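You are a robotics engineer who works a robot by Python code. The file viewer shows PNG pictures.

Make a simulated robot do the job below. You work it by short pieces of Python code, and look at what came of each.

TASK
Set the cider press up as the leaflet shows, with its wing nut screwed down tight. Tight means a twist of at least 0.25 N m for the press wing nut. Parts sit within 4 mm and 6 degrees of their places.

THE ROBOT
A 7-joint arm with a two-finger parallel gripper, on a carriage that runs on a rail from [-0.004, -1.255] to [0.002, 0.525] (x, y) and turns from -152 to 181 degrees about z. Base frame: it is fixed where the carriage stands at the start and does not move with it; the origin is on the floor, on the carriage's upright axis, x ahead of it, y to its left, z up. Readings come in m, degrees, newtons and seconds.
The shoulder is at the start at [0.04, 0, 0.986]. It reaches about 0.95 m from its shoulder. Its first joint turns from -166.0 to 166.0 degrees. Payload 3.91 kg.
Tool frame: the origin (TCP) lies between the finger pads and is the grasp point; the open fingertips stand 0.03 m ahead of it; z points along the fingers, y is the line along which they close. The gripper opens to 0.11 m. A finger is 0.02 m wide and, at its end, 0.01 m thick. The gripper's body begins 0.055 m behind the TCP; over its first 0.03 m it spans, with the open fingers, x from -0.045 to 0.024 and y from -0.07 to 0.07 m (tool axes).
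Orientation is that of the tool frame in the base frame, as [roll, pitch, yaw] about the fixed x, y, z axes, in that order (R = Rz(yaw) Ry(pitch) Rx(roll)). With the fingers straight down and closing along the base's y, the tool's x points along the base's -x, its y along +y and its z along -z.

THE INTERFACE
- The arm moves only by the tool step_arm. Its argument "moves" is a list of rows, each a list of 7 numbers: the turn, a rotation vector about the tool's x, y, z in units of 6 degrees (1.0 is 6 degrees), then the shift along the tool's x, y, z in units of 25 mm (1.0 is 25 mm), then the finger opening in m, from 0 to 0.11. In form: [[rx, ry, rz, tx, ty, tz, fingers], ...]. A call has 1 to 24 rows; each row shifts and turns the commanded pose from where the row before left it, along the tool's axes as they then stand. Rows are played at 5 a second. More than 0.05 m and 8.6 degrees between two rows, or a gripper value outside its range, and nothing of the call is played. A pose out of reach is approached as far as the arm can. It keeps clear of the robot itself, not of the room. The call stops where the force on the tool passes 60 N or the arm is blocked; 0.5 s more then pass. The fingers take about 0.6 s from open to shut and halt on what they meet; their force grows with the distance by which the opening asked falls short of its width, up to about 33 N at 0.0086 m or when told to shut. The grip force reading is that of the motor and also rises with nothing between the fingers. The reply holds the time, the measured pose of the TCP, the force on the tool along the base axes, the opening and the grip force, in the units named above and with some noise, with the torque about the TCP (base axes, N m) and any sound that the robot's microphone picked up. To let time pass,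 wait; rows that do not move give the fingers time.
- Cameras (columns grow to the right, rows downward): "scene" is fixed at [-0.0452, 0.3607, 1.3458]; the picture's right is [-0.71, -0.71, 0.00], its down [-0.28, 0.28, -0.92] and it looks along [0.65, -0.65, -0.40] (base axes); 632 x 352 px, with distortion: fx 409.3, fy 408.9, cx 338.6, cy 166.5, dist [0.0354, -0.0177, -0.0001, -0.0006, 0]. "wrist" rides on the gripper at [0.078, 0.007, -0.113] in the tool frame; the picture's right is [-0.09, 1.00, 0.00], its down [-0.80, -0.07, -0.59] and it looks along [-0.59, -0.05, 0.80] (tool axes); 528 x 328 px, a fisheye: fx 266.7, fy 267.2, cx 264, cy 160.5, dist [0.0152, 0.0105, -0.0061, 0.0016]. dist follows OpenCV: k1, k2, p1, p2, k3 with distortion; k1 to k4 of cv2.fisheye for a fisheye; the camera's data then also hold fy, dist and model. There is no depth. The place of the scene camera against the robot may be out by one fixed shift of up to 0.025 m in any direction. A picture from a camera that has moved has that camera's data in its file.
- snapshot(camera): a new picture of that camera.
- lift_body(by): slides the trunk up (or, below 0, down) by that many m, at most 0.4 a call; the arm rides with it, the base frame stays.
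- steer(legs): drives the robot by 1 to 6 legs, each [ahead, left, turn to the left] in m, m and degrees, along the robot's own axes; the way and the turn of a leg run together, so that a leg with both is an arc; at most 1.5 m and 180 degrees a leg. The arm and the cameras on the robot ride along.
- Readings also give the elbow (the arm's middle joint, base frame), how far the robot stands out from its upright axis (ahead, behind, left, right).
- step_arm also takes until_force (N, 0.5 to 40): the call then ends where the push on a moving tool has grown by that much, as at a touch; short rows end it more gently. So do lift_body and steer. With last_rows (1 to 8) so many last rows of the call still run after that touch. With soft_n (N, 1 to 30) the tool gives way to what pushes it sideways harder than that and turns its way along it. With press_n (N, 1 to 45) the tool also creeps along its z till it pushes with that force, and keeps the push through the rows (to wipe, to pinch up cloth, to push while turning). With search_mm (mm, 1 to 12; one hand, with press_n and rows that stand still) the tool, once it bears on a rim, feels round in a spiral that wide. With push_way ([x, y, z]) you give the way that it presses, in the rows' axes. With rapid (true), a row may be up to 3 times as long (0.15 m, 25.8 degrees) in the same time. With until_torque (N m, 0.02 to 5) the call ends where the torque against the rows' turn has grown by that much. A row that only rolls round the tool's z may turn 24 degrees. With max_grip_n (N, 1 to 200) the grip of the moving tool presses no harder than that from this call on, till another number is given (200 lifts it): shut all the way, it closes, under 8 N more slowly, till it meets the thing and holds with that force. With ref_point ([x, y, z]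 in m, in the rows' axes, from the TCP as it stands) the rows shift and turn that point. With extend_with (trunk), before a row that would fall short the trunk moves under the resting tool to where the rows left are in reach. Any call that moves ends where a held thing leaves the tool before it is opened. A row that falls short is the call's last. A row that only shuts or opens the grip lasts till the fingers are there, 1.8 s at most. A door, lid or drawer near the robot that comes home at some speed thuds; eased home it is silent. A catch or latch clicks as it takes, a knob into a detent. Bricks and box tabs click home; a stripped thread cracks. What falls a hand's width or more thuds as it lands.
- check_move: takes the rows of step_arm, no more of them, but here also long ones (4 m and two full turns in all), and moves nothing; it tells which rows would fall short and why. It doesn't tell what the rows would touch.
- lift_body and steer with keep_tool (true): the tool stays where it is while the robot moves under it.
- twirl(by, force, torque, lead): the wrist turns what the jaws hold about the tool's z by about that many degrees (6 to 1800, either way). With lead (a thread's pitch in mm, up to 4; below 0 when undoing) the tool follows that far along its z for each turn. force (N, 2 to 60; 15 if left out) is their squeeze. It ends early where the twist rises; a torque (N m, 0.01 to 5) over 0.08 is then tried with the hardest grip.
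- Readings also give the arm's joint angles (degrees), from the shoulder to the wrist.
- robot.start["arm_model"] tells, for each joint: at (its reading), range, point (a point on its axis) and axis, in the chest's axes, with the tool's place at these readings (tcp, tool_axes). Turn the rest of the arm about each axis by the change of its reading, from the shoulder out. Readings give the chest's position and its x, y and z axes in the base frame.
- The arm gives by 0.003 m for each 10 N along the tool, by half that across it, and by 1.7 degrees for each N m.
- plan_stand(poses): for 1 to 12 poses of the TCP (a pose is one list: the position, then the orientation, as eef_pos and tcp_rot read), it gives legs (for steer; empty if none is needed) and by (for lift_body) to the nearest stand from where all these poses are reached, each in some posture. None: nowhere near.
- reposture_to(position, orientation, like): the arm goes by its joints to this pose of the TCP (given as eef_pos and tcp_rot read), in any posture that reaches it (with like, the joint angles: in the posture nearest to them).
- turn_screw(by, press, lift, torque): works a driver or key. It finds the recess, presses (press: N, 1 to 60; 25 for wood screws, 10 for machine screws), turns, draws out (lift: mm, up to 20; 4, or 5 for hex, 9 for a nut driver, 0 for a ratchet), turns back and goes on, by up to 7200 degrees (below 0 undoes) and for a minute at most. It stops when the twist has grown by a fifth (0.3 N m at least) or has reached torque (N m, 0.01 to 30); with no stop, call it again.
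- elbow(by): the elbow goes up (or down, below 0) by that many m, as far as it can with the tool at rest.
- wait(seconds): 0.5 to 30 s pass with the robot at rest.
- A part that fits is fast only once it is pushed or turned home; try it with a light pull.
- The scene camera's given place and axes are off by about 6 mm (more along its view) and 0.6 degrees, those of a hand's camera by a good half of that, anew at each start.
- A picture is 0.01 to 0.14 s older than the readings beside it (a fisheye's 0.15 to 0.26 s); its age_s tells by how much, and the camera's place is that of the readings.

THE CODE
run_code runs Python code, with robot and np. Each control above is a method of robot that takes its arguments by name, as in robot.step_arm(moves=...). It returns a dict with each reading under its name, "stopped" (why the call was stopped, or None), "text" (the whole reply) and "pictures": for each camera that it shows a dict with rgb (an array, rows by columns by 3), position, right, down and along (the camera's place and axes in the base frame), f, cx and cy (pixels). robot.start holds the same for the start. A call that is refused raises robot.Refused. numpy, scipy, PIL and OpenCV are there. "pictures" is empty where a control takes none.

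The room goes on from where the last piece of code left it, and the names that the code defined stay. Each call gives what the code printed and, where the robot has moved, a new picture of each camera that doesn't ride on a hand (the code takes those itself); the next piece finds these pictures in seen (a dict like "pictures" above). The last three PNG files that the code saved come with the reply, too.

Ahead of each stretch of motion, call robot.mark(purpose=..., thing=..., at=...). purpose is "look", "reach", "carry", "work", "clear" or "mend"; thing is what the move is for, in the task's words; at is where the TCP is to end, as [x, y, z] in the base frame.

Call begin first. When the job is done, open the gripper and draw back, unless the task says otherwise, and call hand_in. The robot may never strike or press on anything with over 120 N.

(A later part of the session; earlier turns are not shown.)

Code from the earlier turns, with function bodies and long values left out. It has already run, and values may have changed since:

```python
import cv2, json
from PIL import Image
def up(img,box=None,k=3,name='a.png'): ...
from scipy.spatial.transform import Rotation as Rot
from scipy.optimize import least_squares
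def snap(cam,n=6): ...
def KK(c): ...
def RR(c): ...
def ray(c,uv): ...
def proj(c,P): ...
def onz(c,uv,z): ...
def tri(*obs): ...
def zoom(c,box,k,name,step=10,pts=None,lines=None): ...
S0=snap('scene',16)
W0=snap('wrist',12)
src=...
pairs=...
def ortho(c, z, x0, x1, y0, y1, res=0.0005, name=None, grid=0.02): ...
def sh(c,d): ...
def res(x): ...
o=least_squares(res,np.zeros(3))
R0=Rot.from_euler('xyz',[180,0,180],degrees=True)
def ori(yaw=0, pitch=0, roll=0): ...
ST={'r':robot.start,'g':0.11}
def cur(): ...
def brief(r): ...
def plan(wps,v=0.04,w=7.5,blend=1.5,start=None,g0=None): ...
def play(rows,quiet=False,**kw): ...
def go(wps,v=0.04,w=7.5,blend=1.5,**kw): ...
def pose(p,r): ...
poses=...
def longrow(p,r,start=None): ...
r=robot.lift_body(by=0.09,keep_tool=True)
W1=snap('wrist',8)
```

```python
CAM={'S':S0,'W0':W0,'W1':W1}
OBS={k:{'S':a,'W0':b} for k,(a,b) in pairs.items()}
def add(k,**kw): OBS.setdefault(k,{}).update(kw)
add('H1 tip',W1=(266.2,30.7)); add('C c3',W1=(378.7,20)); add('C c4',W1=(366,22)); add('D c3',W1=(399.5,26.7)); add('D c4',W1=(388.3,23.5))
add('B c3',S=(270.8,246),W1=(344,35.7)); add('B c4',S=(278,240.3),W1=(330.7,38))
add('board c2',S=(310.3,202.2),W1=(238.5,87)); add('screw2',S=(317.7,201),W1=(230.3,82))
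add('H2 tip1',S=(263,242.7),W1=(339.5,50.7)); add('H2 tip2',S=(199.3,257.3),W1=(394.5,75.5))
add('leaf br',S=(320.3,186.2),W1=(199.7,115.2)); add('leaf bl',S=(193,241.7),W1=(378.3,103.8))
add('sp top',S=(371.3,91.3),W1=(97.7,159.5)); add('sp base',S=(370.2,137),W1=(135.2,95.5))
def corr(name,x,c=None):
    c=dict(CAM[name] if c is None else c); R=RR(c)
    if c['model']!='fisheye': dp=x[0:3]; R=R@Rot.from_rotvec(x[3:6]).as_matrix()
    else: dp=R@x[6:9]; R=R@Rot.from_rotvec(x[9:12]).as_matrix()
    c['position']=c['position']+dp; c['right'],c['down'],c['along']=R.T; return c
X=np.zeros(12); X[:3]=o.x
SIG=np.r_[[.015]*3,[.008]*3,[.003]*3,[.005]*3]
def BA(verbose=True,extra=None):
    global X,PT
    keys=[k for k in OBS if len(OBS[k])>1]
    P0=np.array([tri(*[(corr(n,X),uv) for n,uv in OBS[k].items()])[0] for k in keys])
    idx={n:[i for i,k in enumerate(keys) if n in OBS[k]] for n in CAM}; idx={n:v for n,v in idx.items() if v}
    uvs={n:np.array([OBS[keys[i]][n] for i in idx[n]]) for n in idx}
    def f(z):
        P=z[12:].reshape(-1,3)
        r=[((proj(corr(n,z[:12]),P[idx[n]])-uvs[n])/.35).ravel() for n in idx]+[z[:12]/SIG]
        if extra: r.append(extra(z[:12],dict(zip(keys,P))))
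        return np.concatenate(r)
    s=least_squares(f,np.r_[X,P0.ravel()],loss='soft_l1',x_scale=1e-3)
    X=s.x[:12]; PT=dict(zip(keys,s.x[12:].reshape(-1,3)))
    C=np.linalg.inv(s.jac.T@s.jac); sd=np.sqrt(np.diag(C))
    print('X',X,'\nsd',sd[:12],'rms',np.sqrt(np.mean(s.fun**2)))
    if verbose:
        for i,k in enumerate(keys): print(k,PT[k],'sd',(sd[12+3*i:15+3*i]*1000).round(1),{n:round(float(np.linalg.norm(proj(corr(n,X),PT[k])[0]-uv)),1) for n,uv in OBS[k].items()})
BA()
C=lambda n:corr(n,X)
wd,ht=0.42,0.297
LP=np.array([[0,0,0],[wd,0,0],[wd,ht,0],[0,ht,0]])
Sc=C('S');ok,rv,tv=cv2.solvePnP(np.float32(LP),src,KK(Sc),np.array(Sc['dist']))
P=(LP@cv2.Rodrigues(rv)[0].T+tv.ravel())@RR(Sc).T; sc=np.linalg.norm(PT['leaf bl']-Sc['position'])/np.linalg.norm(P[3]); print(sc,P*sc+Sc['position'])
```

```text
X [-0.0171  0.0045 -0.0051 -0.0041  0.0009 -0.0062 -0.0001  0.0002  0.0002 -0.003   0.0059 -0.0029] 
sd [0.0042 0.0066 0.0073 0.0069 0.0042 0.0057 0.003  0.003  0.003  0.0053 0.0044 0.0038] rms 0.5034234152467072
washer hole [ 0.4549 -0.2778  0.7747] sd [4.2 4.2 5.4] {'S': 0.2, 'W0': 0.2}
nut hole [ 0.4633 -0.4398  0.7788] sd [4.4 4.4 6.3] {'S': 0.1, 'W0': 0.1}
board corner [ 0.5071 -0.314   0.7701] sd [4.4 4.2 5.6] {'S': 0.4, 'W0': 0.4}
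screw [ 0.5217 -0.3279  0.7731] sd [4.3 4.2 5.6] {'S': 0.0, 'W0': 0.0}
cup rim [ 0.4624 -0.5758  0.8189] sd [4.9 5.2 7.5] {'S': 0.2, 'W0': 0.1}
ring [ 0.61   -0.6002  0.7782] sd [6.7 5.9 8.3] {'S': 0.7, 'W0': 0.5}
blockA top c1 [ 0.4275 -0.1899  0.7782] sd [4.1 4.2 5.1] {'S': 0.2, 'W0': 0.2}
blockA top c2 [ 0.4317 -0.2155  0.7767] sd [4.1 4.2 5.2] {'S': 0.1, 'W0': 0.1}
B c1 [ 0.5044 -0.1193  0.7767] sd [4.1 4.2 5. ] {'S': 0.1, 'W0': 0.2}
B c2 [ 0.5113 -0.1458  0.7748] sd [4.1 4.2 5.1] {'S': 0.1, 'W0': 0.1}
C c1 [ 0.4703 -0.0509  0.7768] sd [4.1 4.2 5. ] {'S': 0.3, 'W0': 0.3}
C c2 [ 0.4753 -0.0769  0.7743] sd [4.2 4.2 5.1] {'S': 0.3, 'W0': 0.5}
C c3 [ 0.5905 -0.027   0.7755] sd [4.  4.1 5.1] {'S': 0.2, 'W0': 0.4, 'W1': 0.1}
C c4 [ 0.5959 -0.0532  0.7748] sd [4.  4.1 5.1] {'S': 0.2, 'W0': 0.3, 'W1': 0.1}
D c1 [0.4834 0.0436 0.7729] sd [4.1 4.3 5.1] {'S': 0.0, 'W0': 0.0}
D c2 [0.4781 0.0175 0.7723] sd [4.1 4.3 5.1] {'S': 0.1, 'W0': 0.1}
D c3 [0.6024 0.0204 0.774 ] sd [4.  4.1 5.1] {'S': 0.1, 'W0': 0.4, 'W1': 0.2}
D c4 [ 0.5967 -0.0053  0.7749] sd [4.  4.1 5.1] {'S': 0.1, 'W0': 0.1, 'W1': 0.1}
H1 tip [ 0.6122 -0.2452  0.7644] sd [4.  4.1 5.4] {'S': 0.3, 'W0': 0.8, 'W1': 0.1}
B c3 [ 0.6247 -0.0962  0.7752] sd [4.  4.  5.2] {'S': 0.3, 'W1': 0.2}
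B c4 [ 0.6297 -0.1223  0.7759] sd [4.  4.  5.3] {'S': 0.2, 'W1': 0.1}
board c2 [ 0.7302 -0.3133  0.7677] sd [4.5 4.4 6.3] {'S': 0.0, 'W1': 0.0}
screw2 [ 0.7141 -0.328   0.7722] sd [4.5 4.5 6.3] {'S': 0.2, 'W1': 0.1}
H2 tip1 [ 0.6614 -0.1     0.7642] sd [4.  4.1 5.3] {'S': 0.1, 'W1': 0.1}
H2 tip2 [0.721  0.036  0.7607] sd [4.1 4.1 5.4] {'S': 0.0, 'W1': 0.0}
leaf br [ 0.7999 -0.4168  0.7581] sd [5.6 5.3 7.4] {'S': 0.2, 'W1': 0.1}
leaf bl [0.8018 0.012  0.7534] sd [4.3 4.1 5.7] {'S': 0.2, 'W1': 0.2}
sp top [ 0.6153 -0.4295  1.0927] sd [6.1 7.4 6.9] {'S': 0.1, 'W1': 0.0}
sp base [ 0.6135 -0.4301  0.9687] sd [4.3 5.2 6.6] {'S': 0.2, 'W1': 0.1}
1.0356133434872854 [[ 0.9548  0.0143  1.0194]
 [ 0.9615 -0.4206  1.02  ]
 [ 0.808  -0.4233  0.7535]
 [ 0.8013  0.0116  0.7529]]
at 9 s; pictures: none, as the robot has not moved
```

```python
robot.mark(purpose='look',thing='leaflet',at=[0.83,-0.24,1.0])
go([((0.83,-0.24,1.0),ori(0,42))])
CAM['W2']=W2=snap('wrist',16); zoom(W2,(0,0,528,220),3,'a.png',step=20)
def leaf(c,u0,u1,v0,v1,res,name):
    # u along -y from the leaflet's left edge, v down from its top, metres
    O=PT['leaf bl']+0.307*np.array([0.5,0,0.866]); eu=np.array([0,-1,0.]); ev=-np.array([0.5,0,0.866])
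    us=np.arange(u0,u1,res);vs=np.arange(v0,v1,res);V,U=np.meshgrid(vs,us,indexing='ij')
    uv=proj(c,O+U.reshape(-1,1)*eu+V.reshape(-1,1)*ev).astype(np.float32).reshape(len(vs),len(us),2)
    im=cv2.remap(c['rgb'],uv[...,0],uv[...,1],cv2.INTER_LANCZOS4); Image.fromarray(im).save(name); return im
leaf(C('W2'),0,0.43,0,0.307,0.0003,'b.png');
```

```text
t 11.2 pos [0.8294, -0.2382, 1.0005] rot [179.7, 42.0, 179.9] F [-1.2, 0.3, -0.6] M [-0.04, -0.02, 0.01] w 0.1102 gf 0.1 q [7.9, 50.9, 9.7, 67.2, -11.4, 20.7, 4.3] stop None
at 11 s; pictures: scene, a.png, b.png
```

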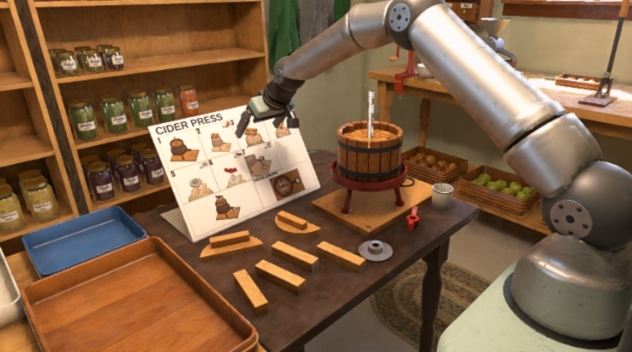

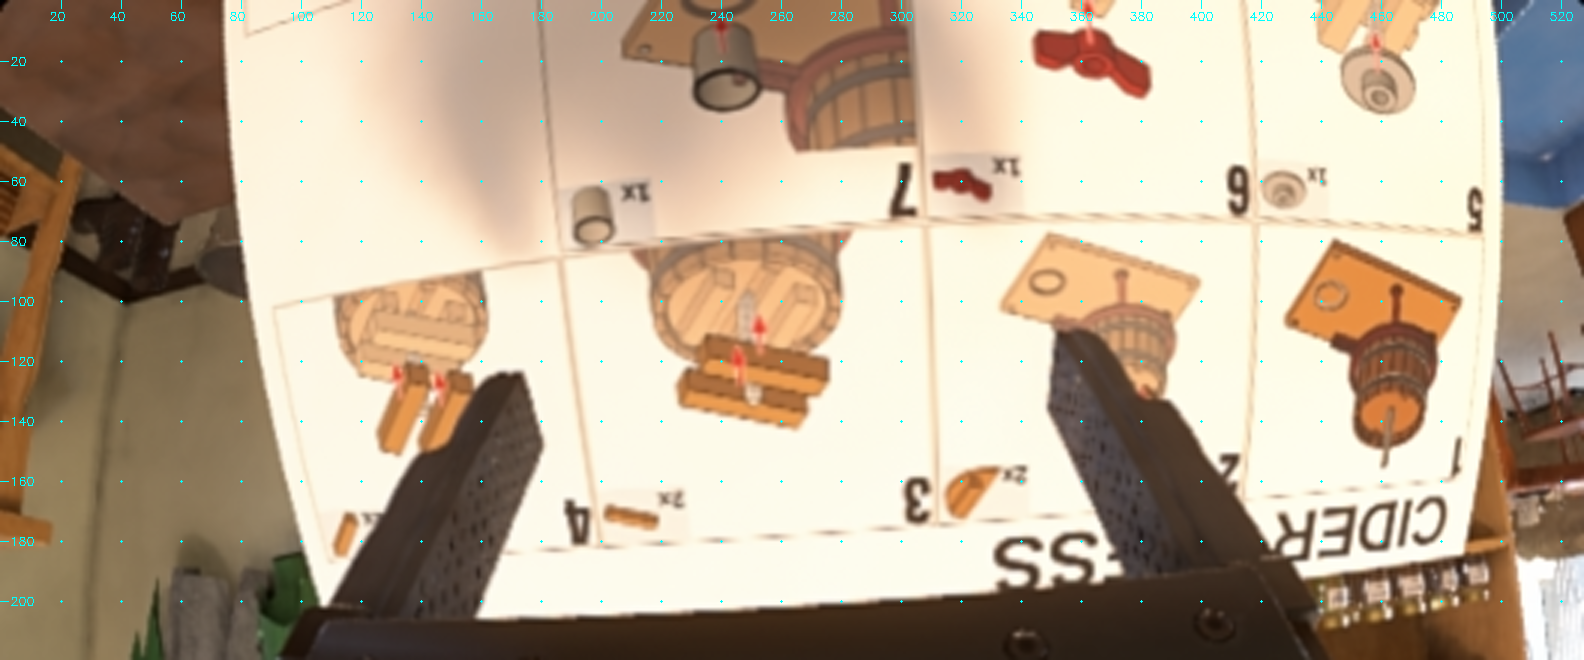

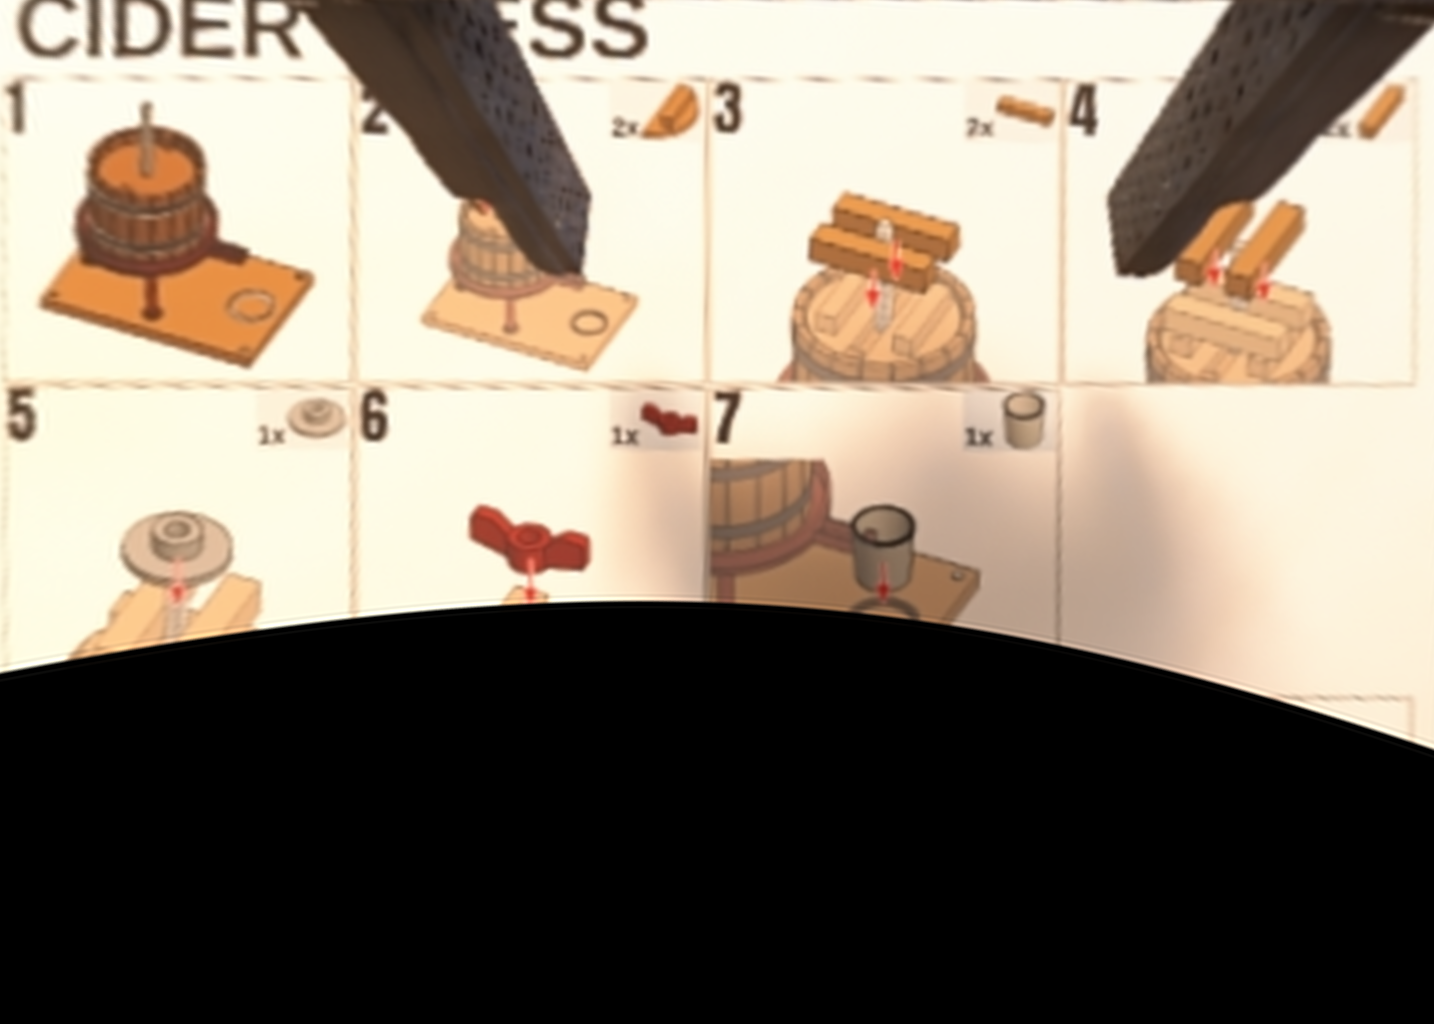

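```python
robot.mark(purpose='look',thing='leaflet',at=[0.785,-0.255,0.858])
go([((0.785,-0.255,0.858),ori(0,26))])
CAM['W3']=W3=snap('wrist',20); zoom(W3,(0,0,528,220),3,'a.png',step=20)
leaf(C('W3'),0,0.43,0.1,0.307,0.0003,'b.png');leaf(C('W3'),0.255,0.375,0.215,0.3,0.0001,'c.png');
```

```text
t 12.7 pos [0.7832, -0.2553, 0.857] rot [-179.9, 26.2, -179.7] F [0.2, -0.1, -0.6] M [-0.01, 0.01, 0.0] w 0.1102 gf 0.1 q [9.9, 60.6, 10.6, 67.9, -14.0, 26.4, 4.0] stop None
at 13 s; pictures: scene, a.png, b.png, c.png
```

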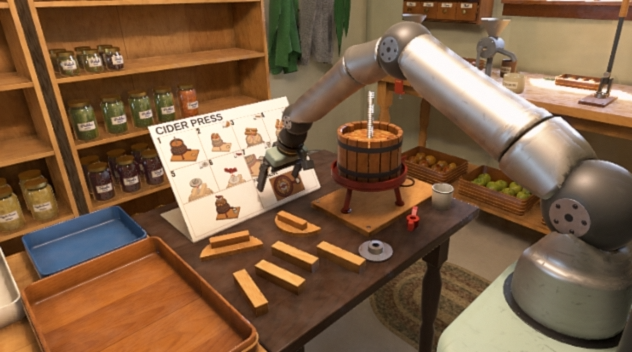

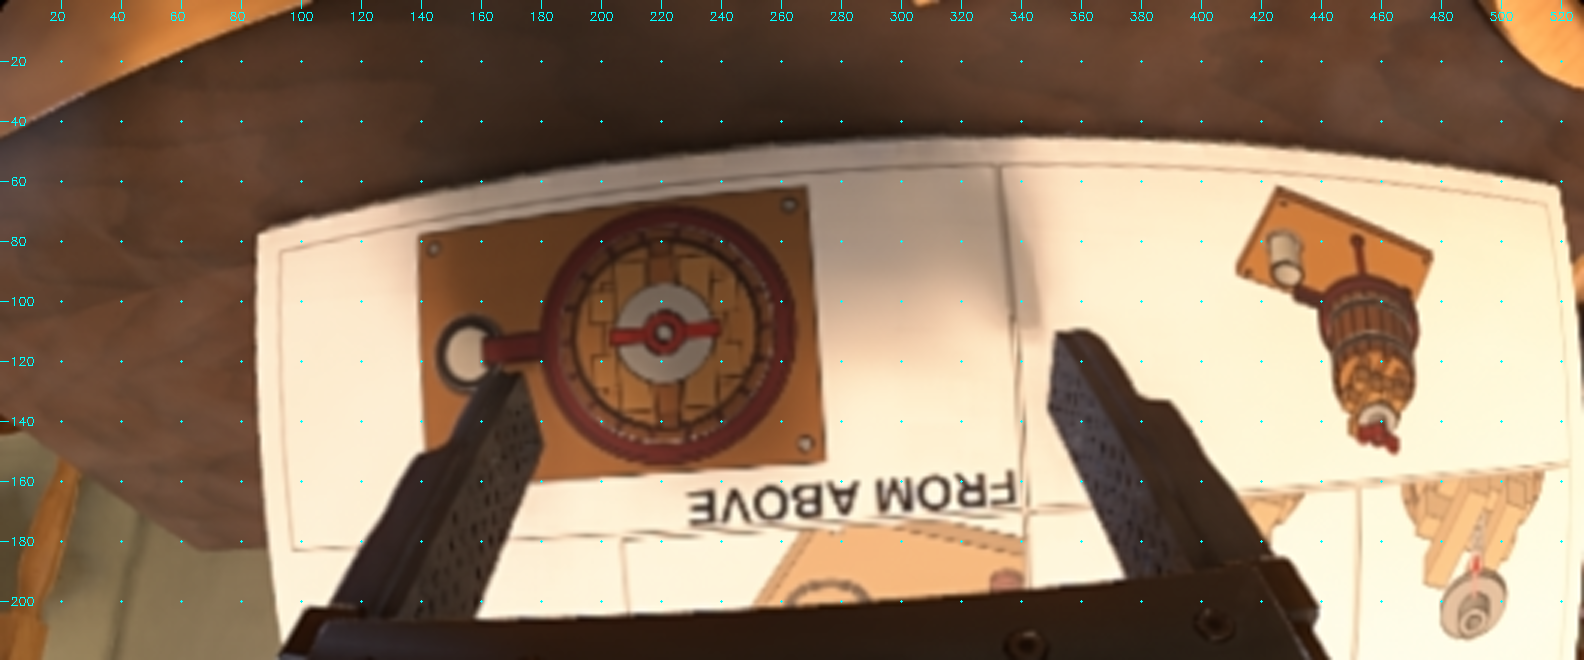

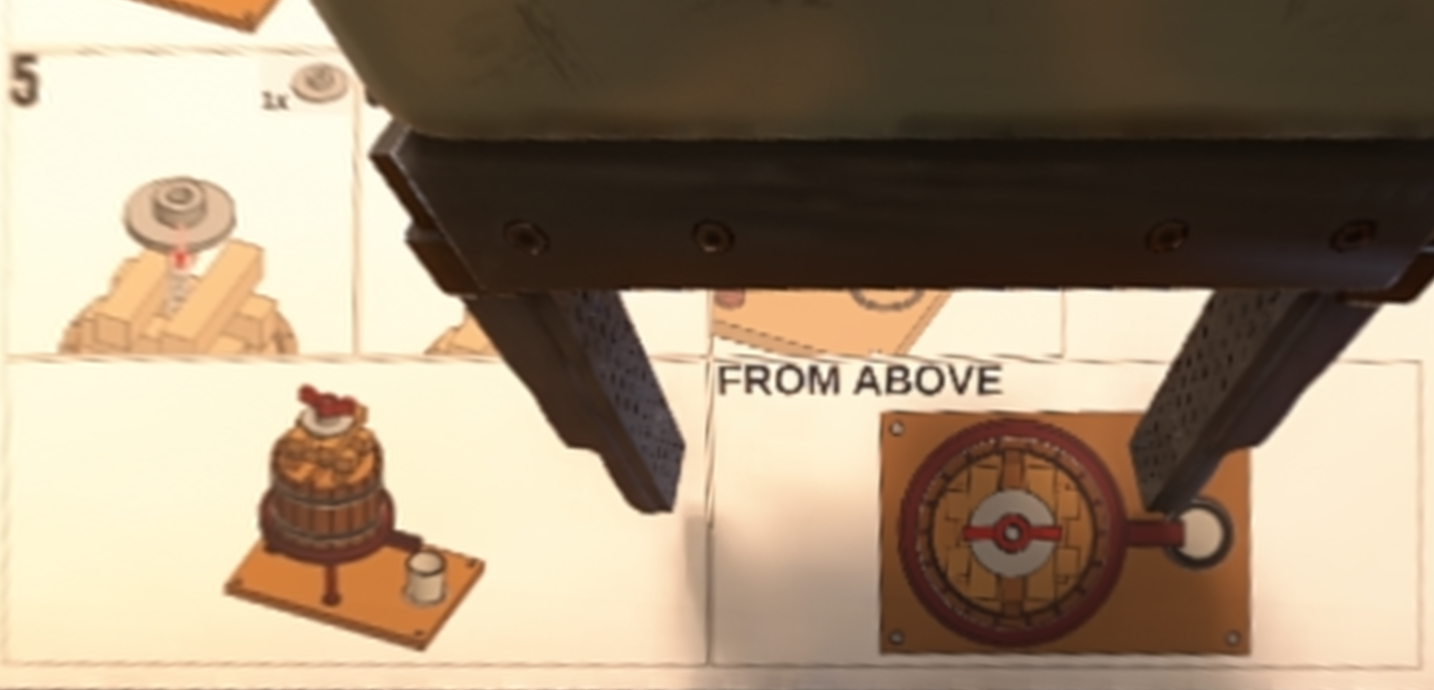

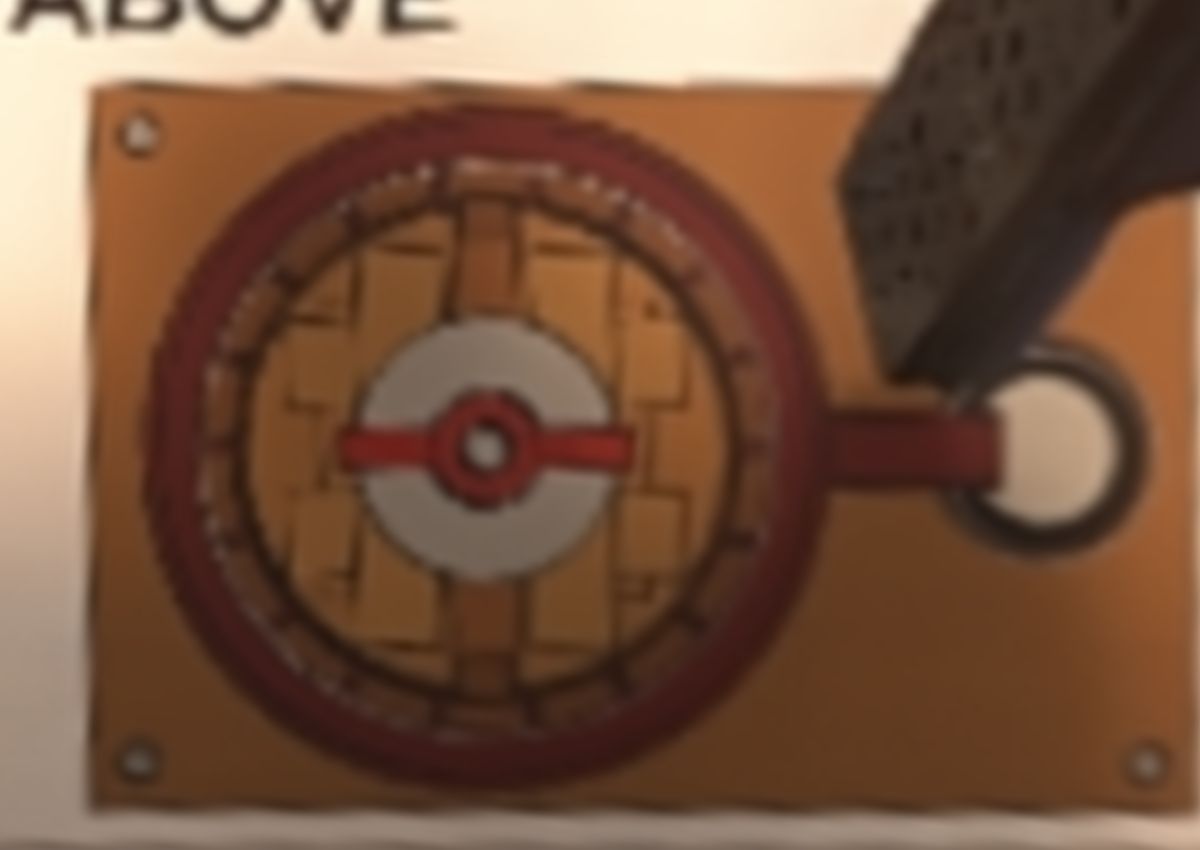

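```python
ps=np.array([robot.snapshot(camera='wrist')['pictures']['wrist']['position'] for _ in range(6)]); print(ps.std(0),ps.mean(0))
p,r=cur(); print(r.inv().apply(ps.mean(0)-p), r.inv().as_matrix()@RR(W3))
print(R0.inv().apply(W0['position']-robot.start['eef_pos']),R0.inv().as_matrix()@RR(W0))
print('H1',onz(C('W1'),[(266.2,30.7),(279.7,94.7)],0.761))
zoom(W1,(190,95,390,205),7,'a.png'); zoom(W3,(70,40,300,210),6,'b.png'); zoom(W3,(298,40,528,220),6,'c.png')
```

```text
[0. 0. 0.] [ 0.6641 -0.2513  0.9235]
[ 0.0775  0.0044 -0.1122] [[-0.0905 -0.8015 -0.5911]
 [ 0.9959 -0.0726 -0.0541]
 [ 0.0005 -0.5936  0.8047]]
[ 0.0781  0.0068 -0.1133] [[-0.0877 -0.8003 -0.5932]
 [ 0.9961 -0.0703 -0.0525]
 [ 0.0002 -0.5955  0.8034]]
H1 [[ 0.6135 -0.2451  0.761 ]
 [ 0.7614 -0.2268  0.761 ]]
at 13 s; pictures: a.png, b.png, c.png
```

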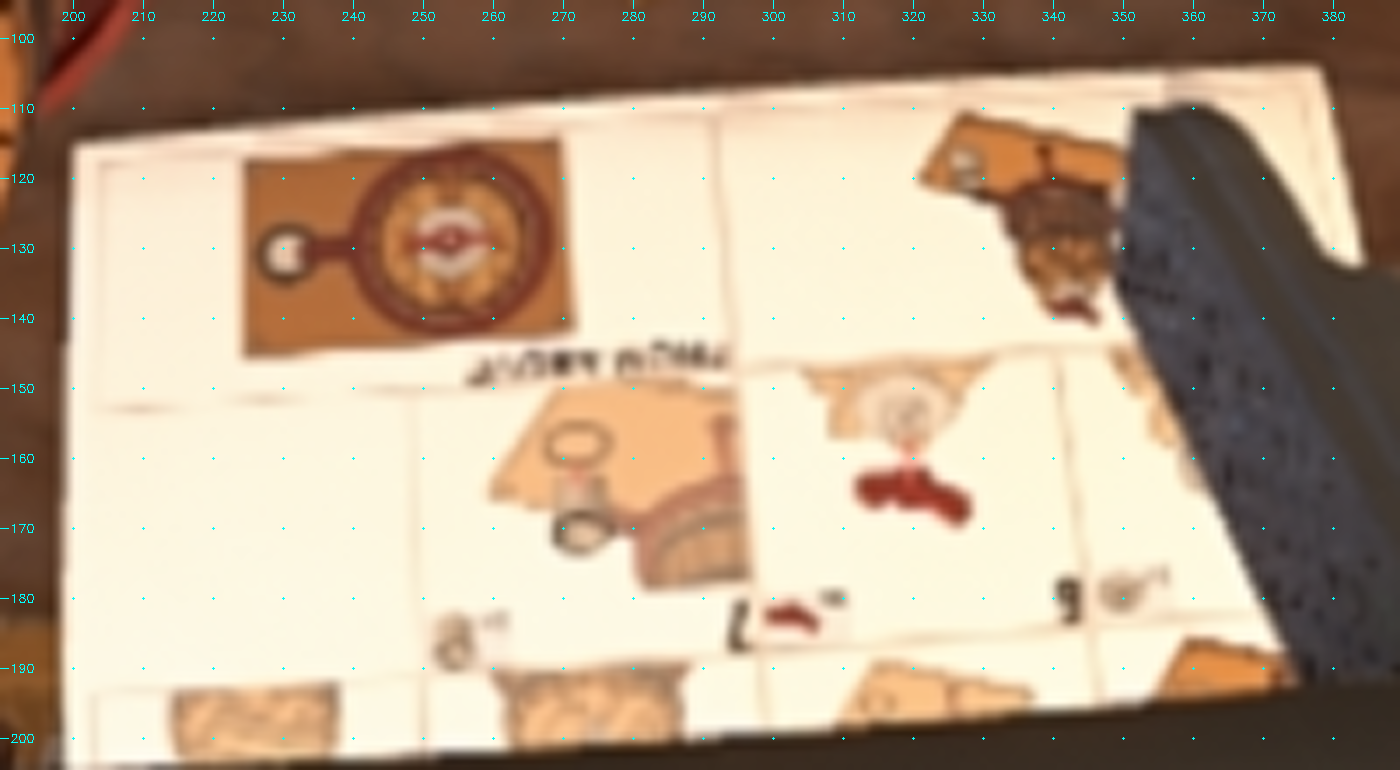

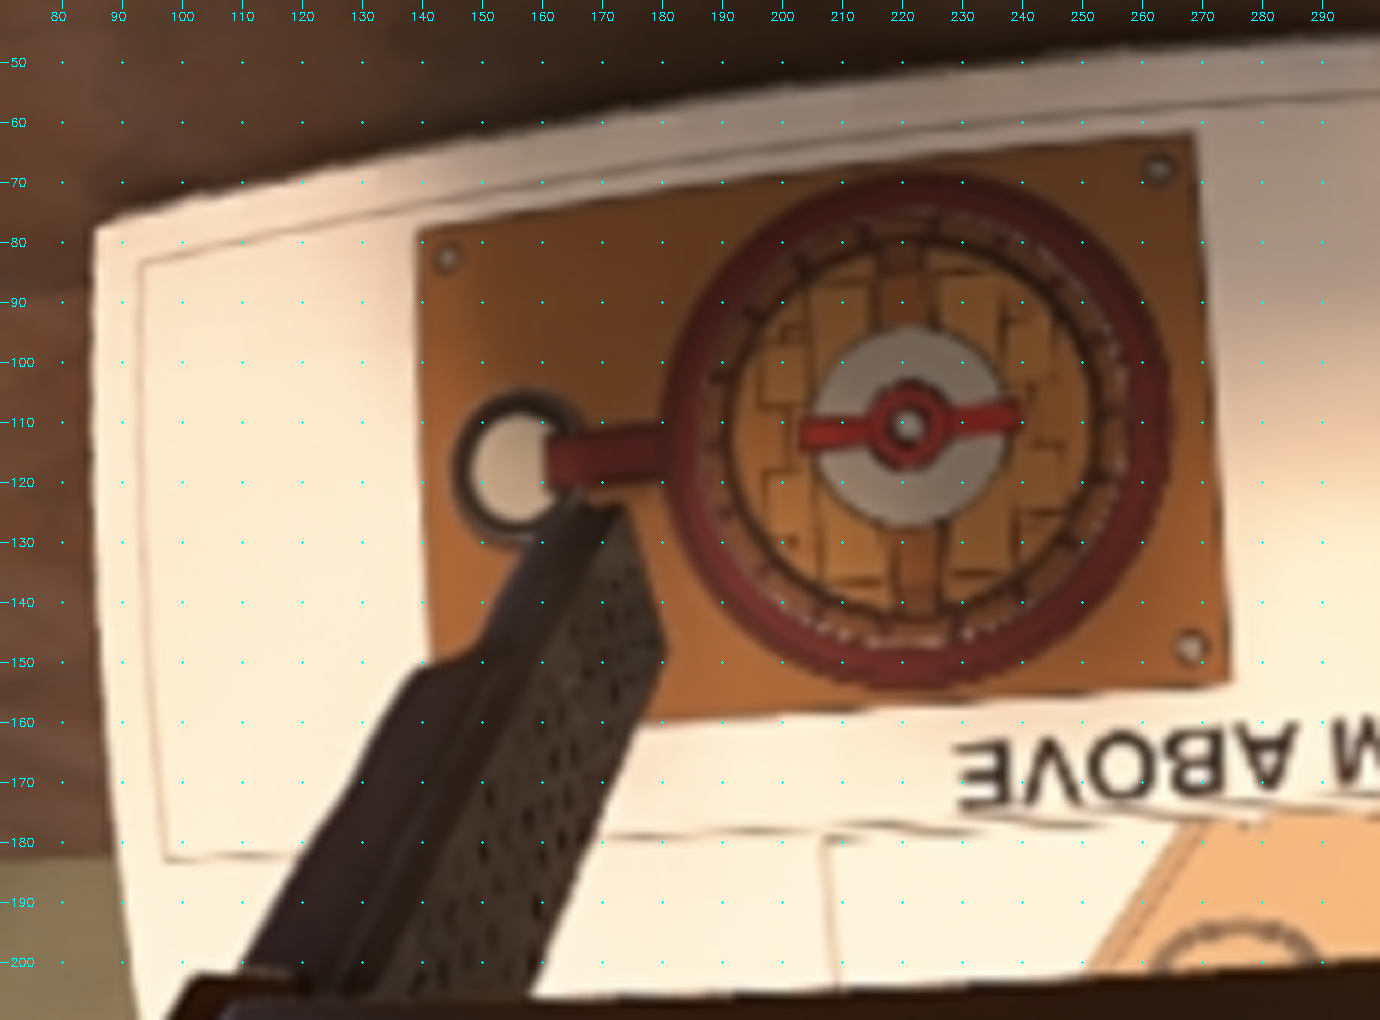

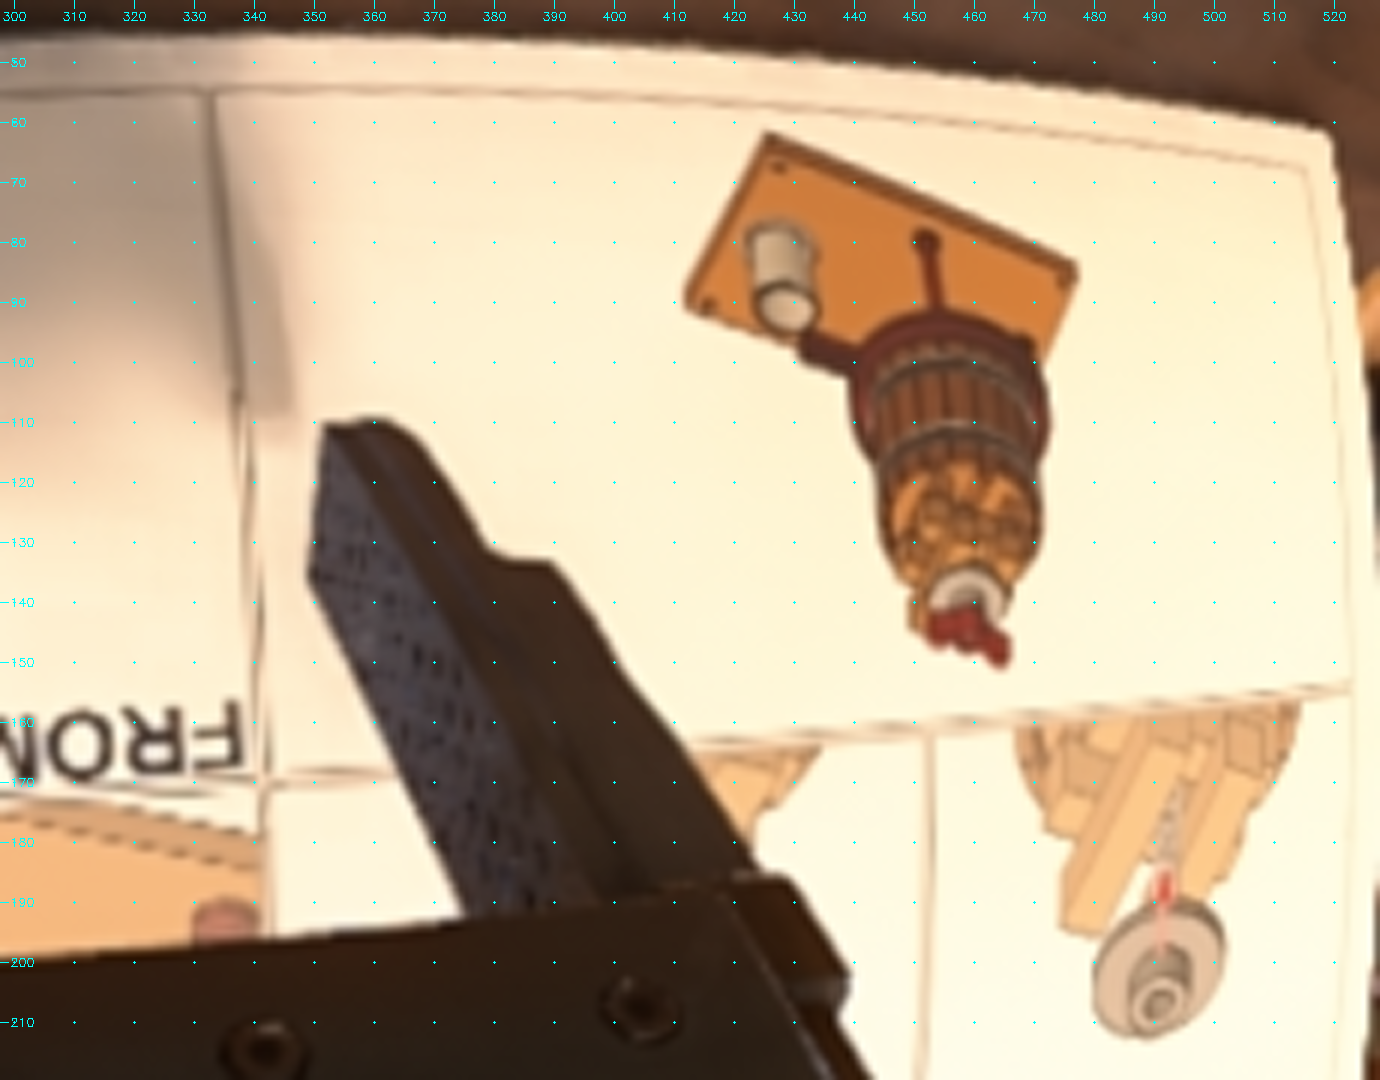

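```python
add('leaf br',W3=(85.3,77.7)); add('leaf bl',W3=(519.3,61.8))
add('L1',W1=(224.3,117.2),W3=(138.8,77.8)); add('L2',W1=(269.7,114.3),W3=(268.8,61.5)); add('L3',W1=(272,141.8),W3=(275,153.5)); add('L4',W1=(253.7,128.7),W3=(221,110.5))
add('L5',W1=(326.7,110.5),W3=(425.2,61.3)); add('L6',W1=(295,147.7),W3=(341.7,170.5)); add('L7',W1=(248.5,150.7),W3=(207,179.3))
add('L8',W1=(202,153.2),W3=(97.3,183),W2=(81.3,11.3)); add('L9',W2=(459.3,32),W3=(490.7,206.7)); add('L10',W1=(250.2,190.5),W2=(186.5,85)); add('L11',W1=(298.2,187.8),W2=(308,74.5)); add('L12',W1=(345.3,184),W2=(417.7,72.3))
tc=np.array([0.0781,0.0068,-0.1133]); Rc=Rot.from_matrix(R0.inv().as_matrix()@RR(W0))
def toolof(c):
    r=Rot.from_matrix(RR(c))*Rc.inv(); return c['position']-r.apply(tc),r
def cur(): return toolof(robot.snapshot(camera='wrist')['pictures']['wrist'])
BA(False)
p,r=toolof(W3); FP=np.array([[.01,.0551,.03],[-.01,.0551,.03],[.01,-.0551,.03],[-.01,-.0551,.03]]); FU=np.array([(351.5,110.3),(348.8,136),(173.5,124),(181,148.5)])
print(proj(W3,p+r.apply(FP))-FU, proj(C('W3'),p+r.apply(FP))-FU)
for n in ('W1','W2','W3'): p,r=toolof(CAM[n]); print(p,r.as_euler('xyz',degrees=True))
robot.mark(purpose='reach',thing='first half board of the press',at=[0.635,-0.213,0.85])
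go([((0.635,-0.213,0.85),ori(7,26),0.05)])
CAM['W4']=W4=snap('wrist',8); zoom(W4,(0,0,528,220),3,'a.png',step=20); zoom(W4,(170,0,370,160),7,'b.png')
p,r=cur(); print(p,r.as_euler('xyz',degrees=True))
```

```text
X [-0.025   0.0053 -0.0051 -0.0015  0.0026 -0.0118 -0.0005 -0.0007 -0.0075  0.0051  0.0051 -0.0077] 
sd [0.0039 0.0053 0.0068 0.0051 0.0038 0.0057 0.003  0.0021 0.0024 0.0026 0.0011 0.0021] rms 0.7238119151722286
[[ 2.0963 -6.5743]
 [ 2.2087 -3.9335]
 [ 1.1213 -6.1093]
 [ 1.3648 -3.8952]] [[-1.9562 -1.0645]
 [-1.8272  0.229 ]
 [ 4.4134 -2.6892]
 [ 3.9608 -1.5617]]
[ 0.5503 -0.2494  1.1694] [-179.8552    8.0042  179.9677]
[ 0.8307 -0.2393  1.0001] [179.6463  41.8101 179.8473]
[ 0.7841 -0.2579  0.856 ] [-179.9808   26.0641 -179.8824]
t 14.4 pos [0.6342, -0.212, 0.8507] rot [179.9, 26.0, -173.2] F [-0.2, -0.9, 0.2] M [0.01, 0.02, -0.02] w 0.0496 gf 0.0 q [8.5, 44.0, 8.9, 105.6, -15.4, 5.3, 4.5] stop None
[ 0.6354 -0.2126  0.8499] [ 179.8243   25.8503 -173.2278]
at 14 s; pictures: scene, a.png, b.png
```

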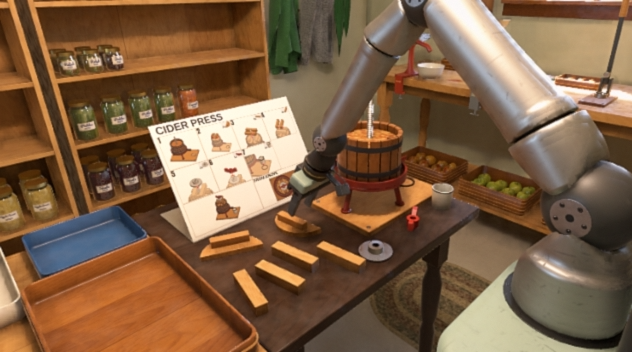

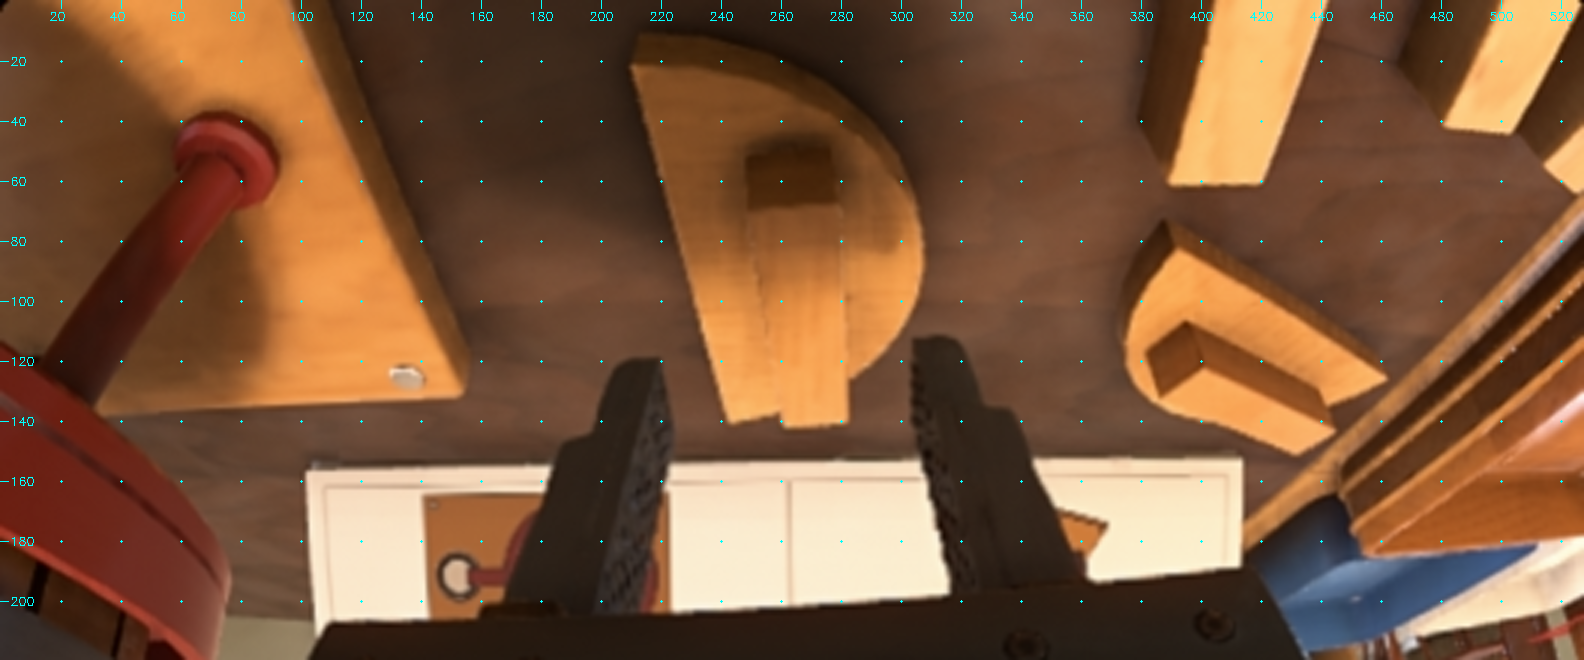

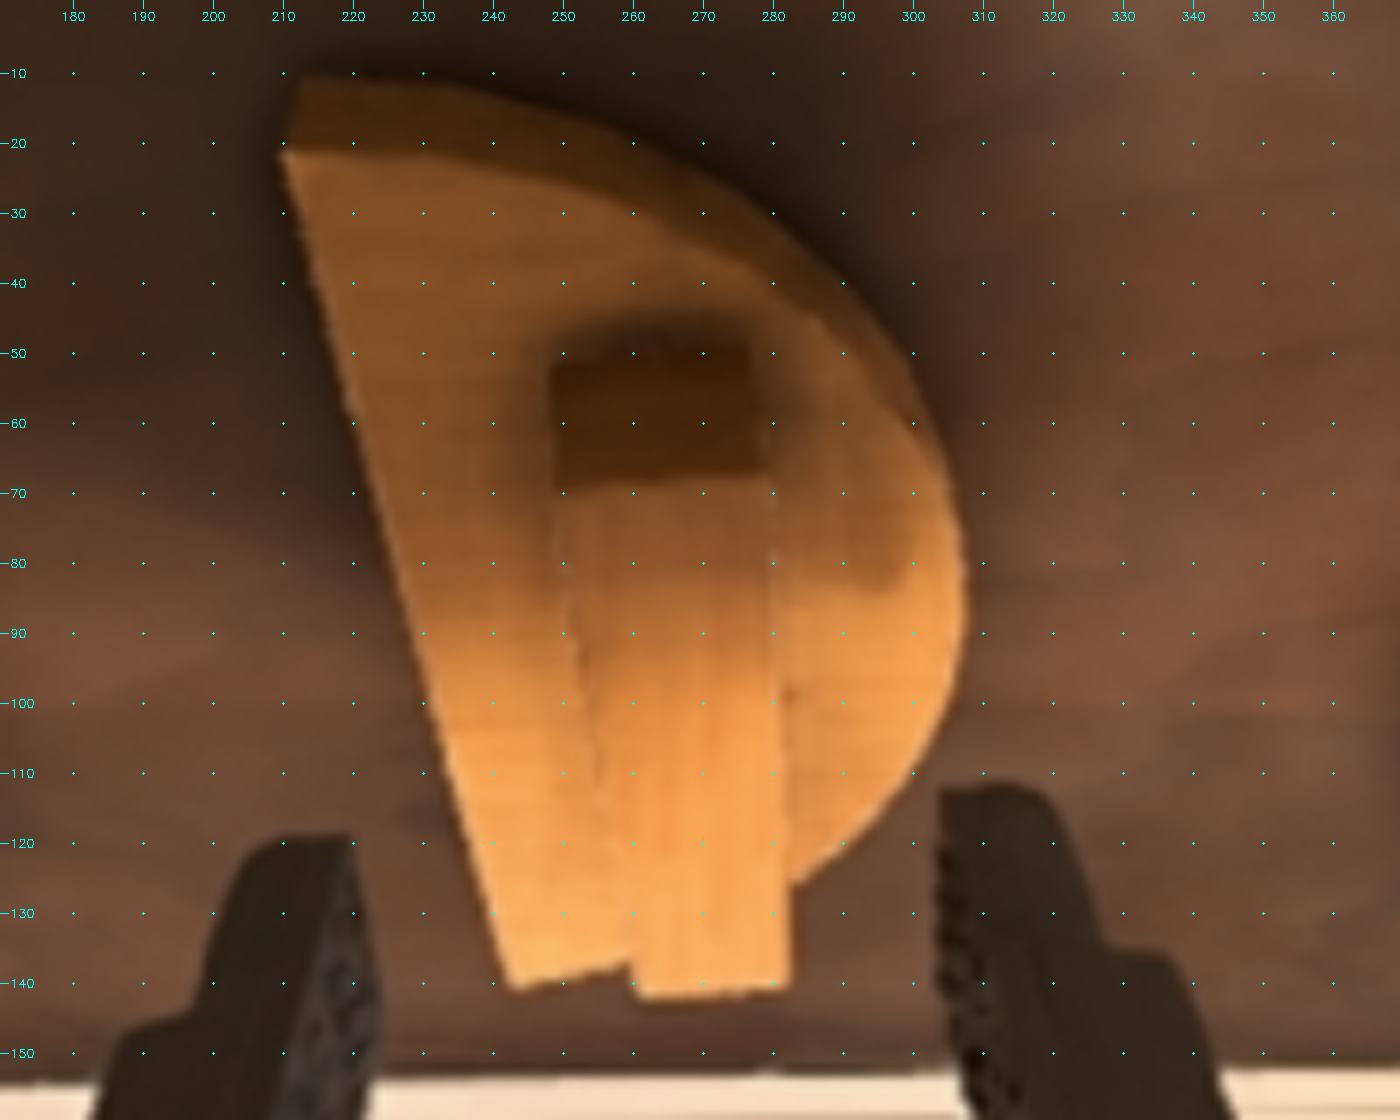

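```python
zoom(W4,(360,20,528,190),7,'a.png'); zoom(W1,(255,15,405,105),9,'b.png'); zoom(W4,(90,105,230,200),8,'c.png')
```

```text
at 14 s; pictures: a.png, b.png, c.png
```

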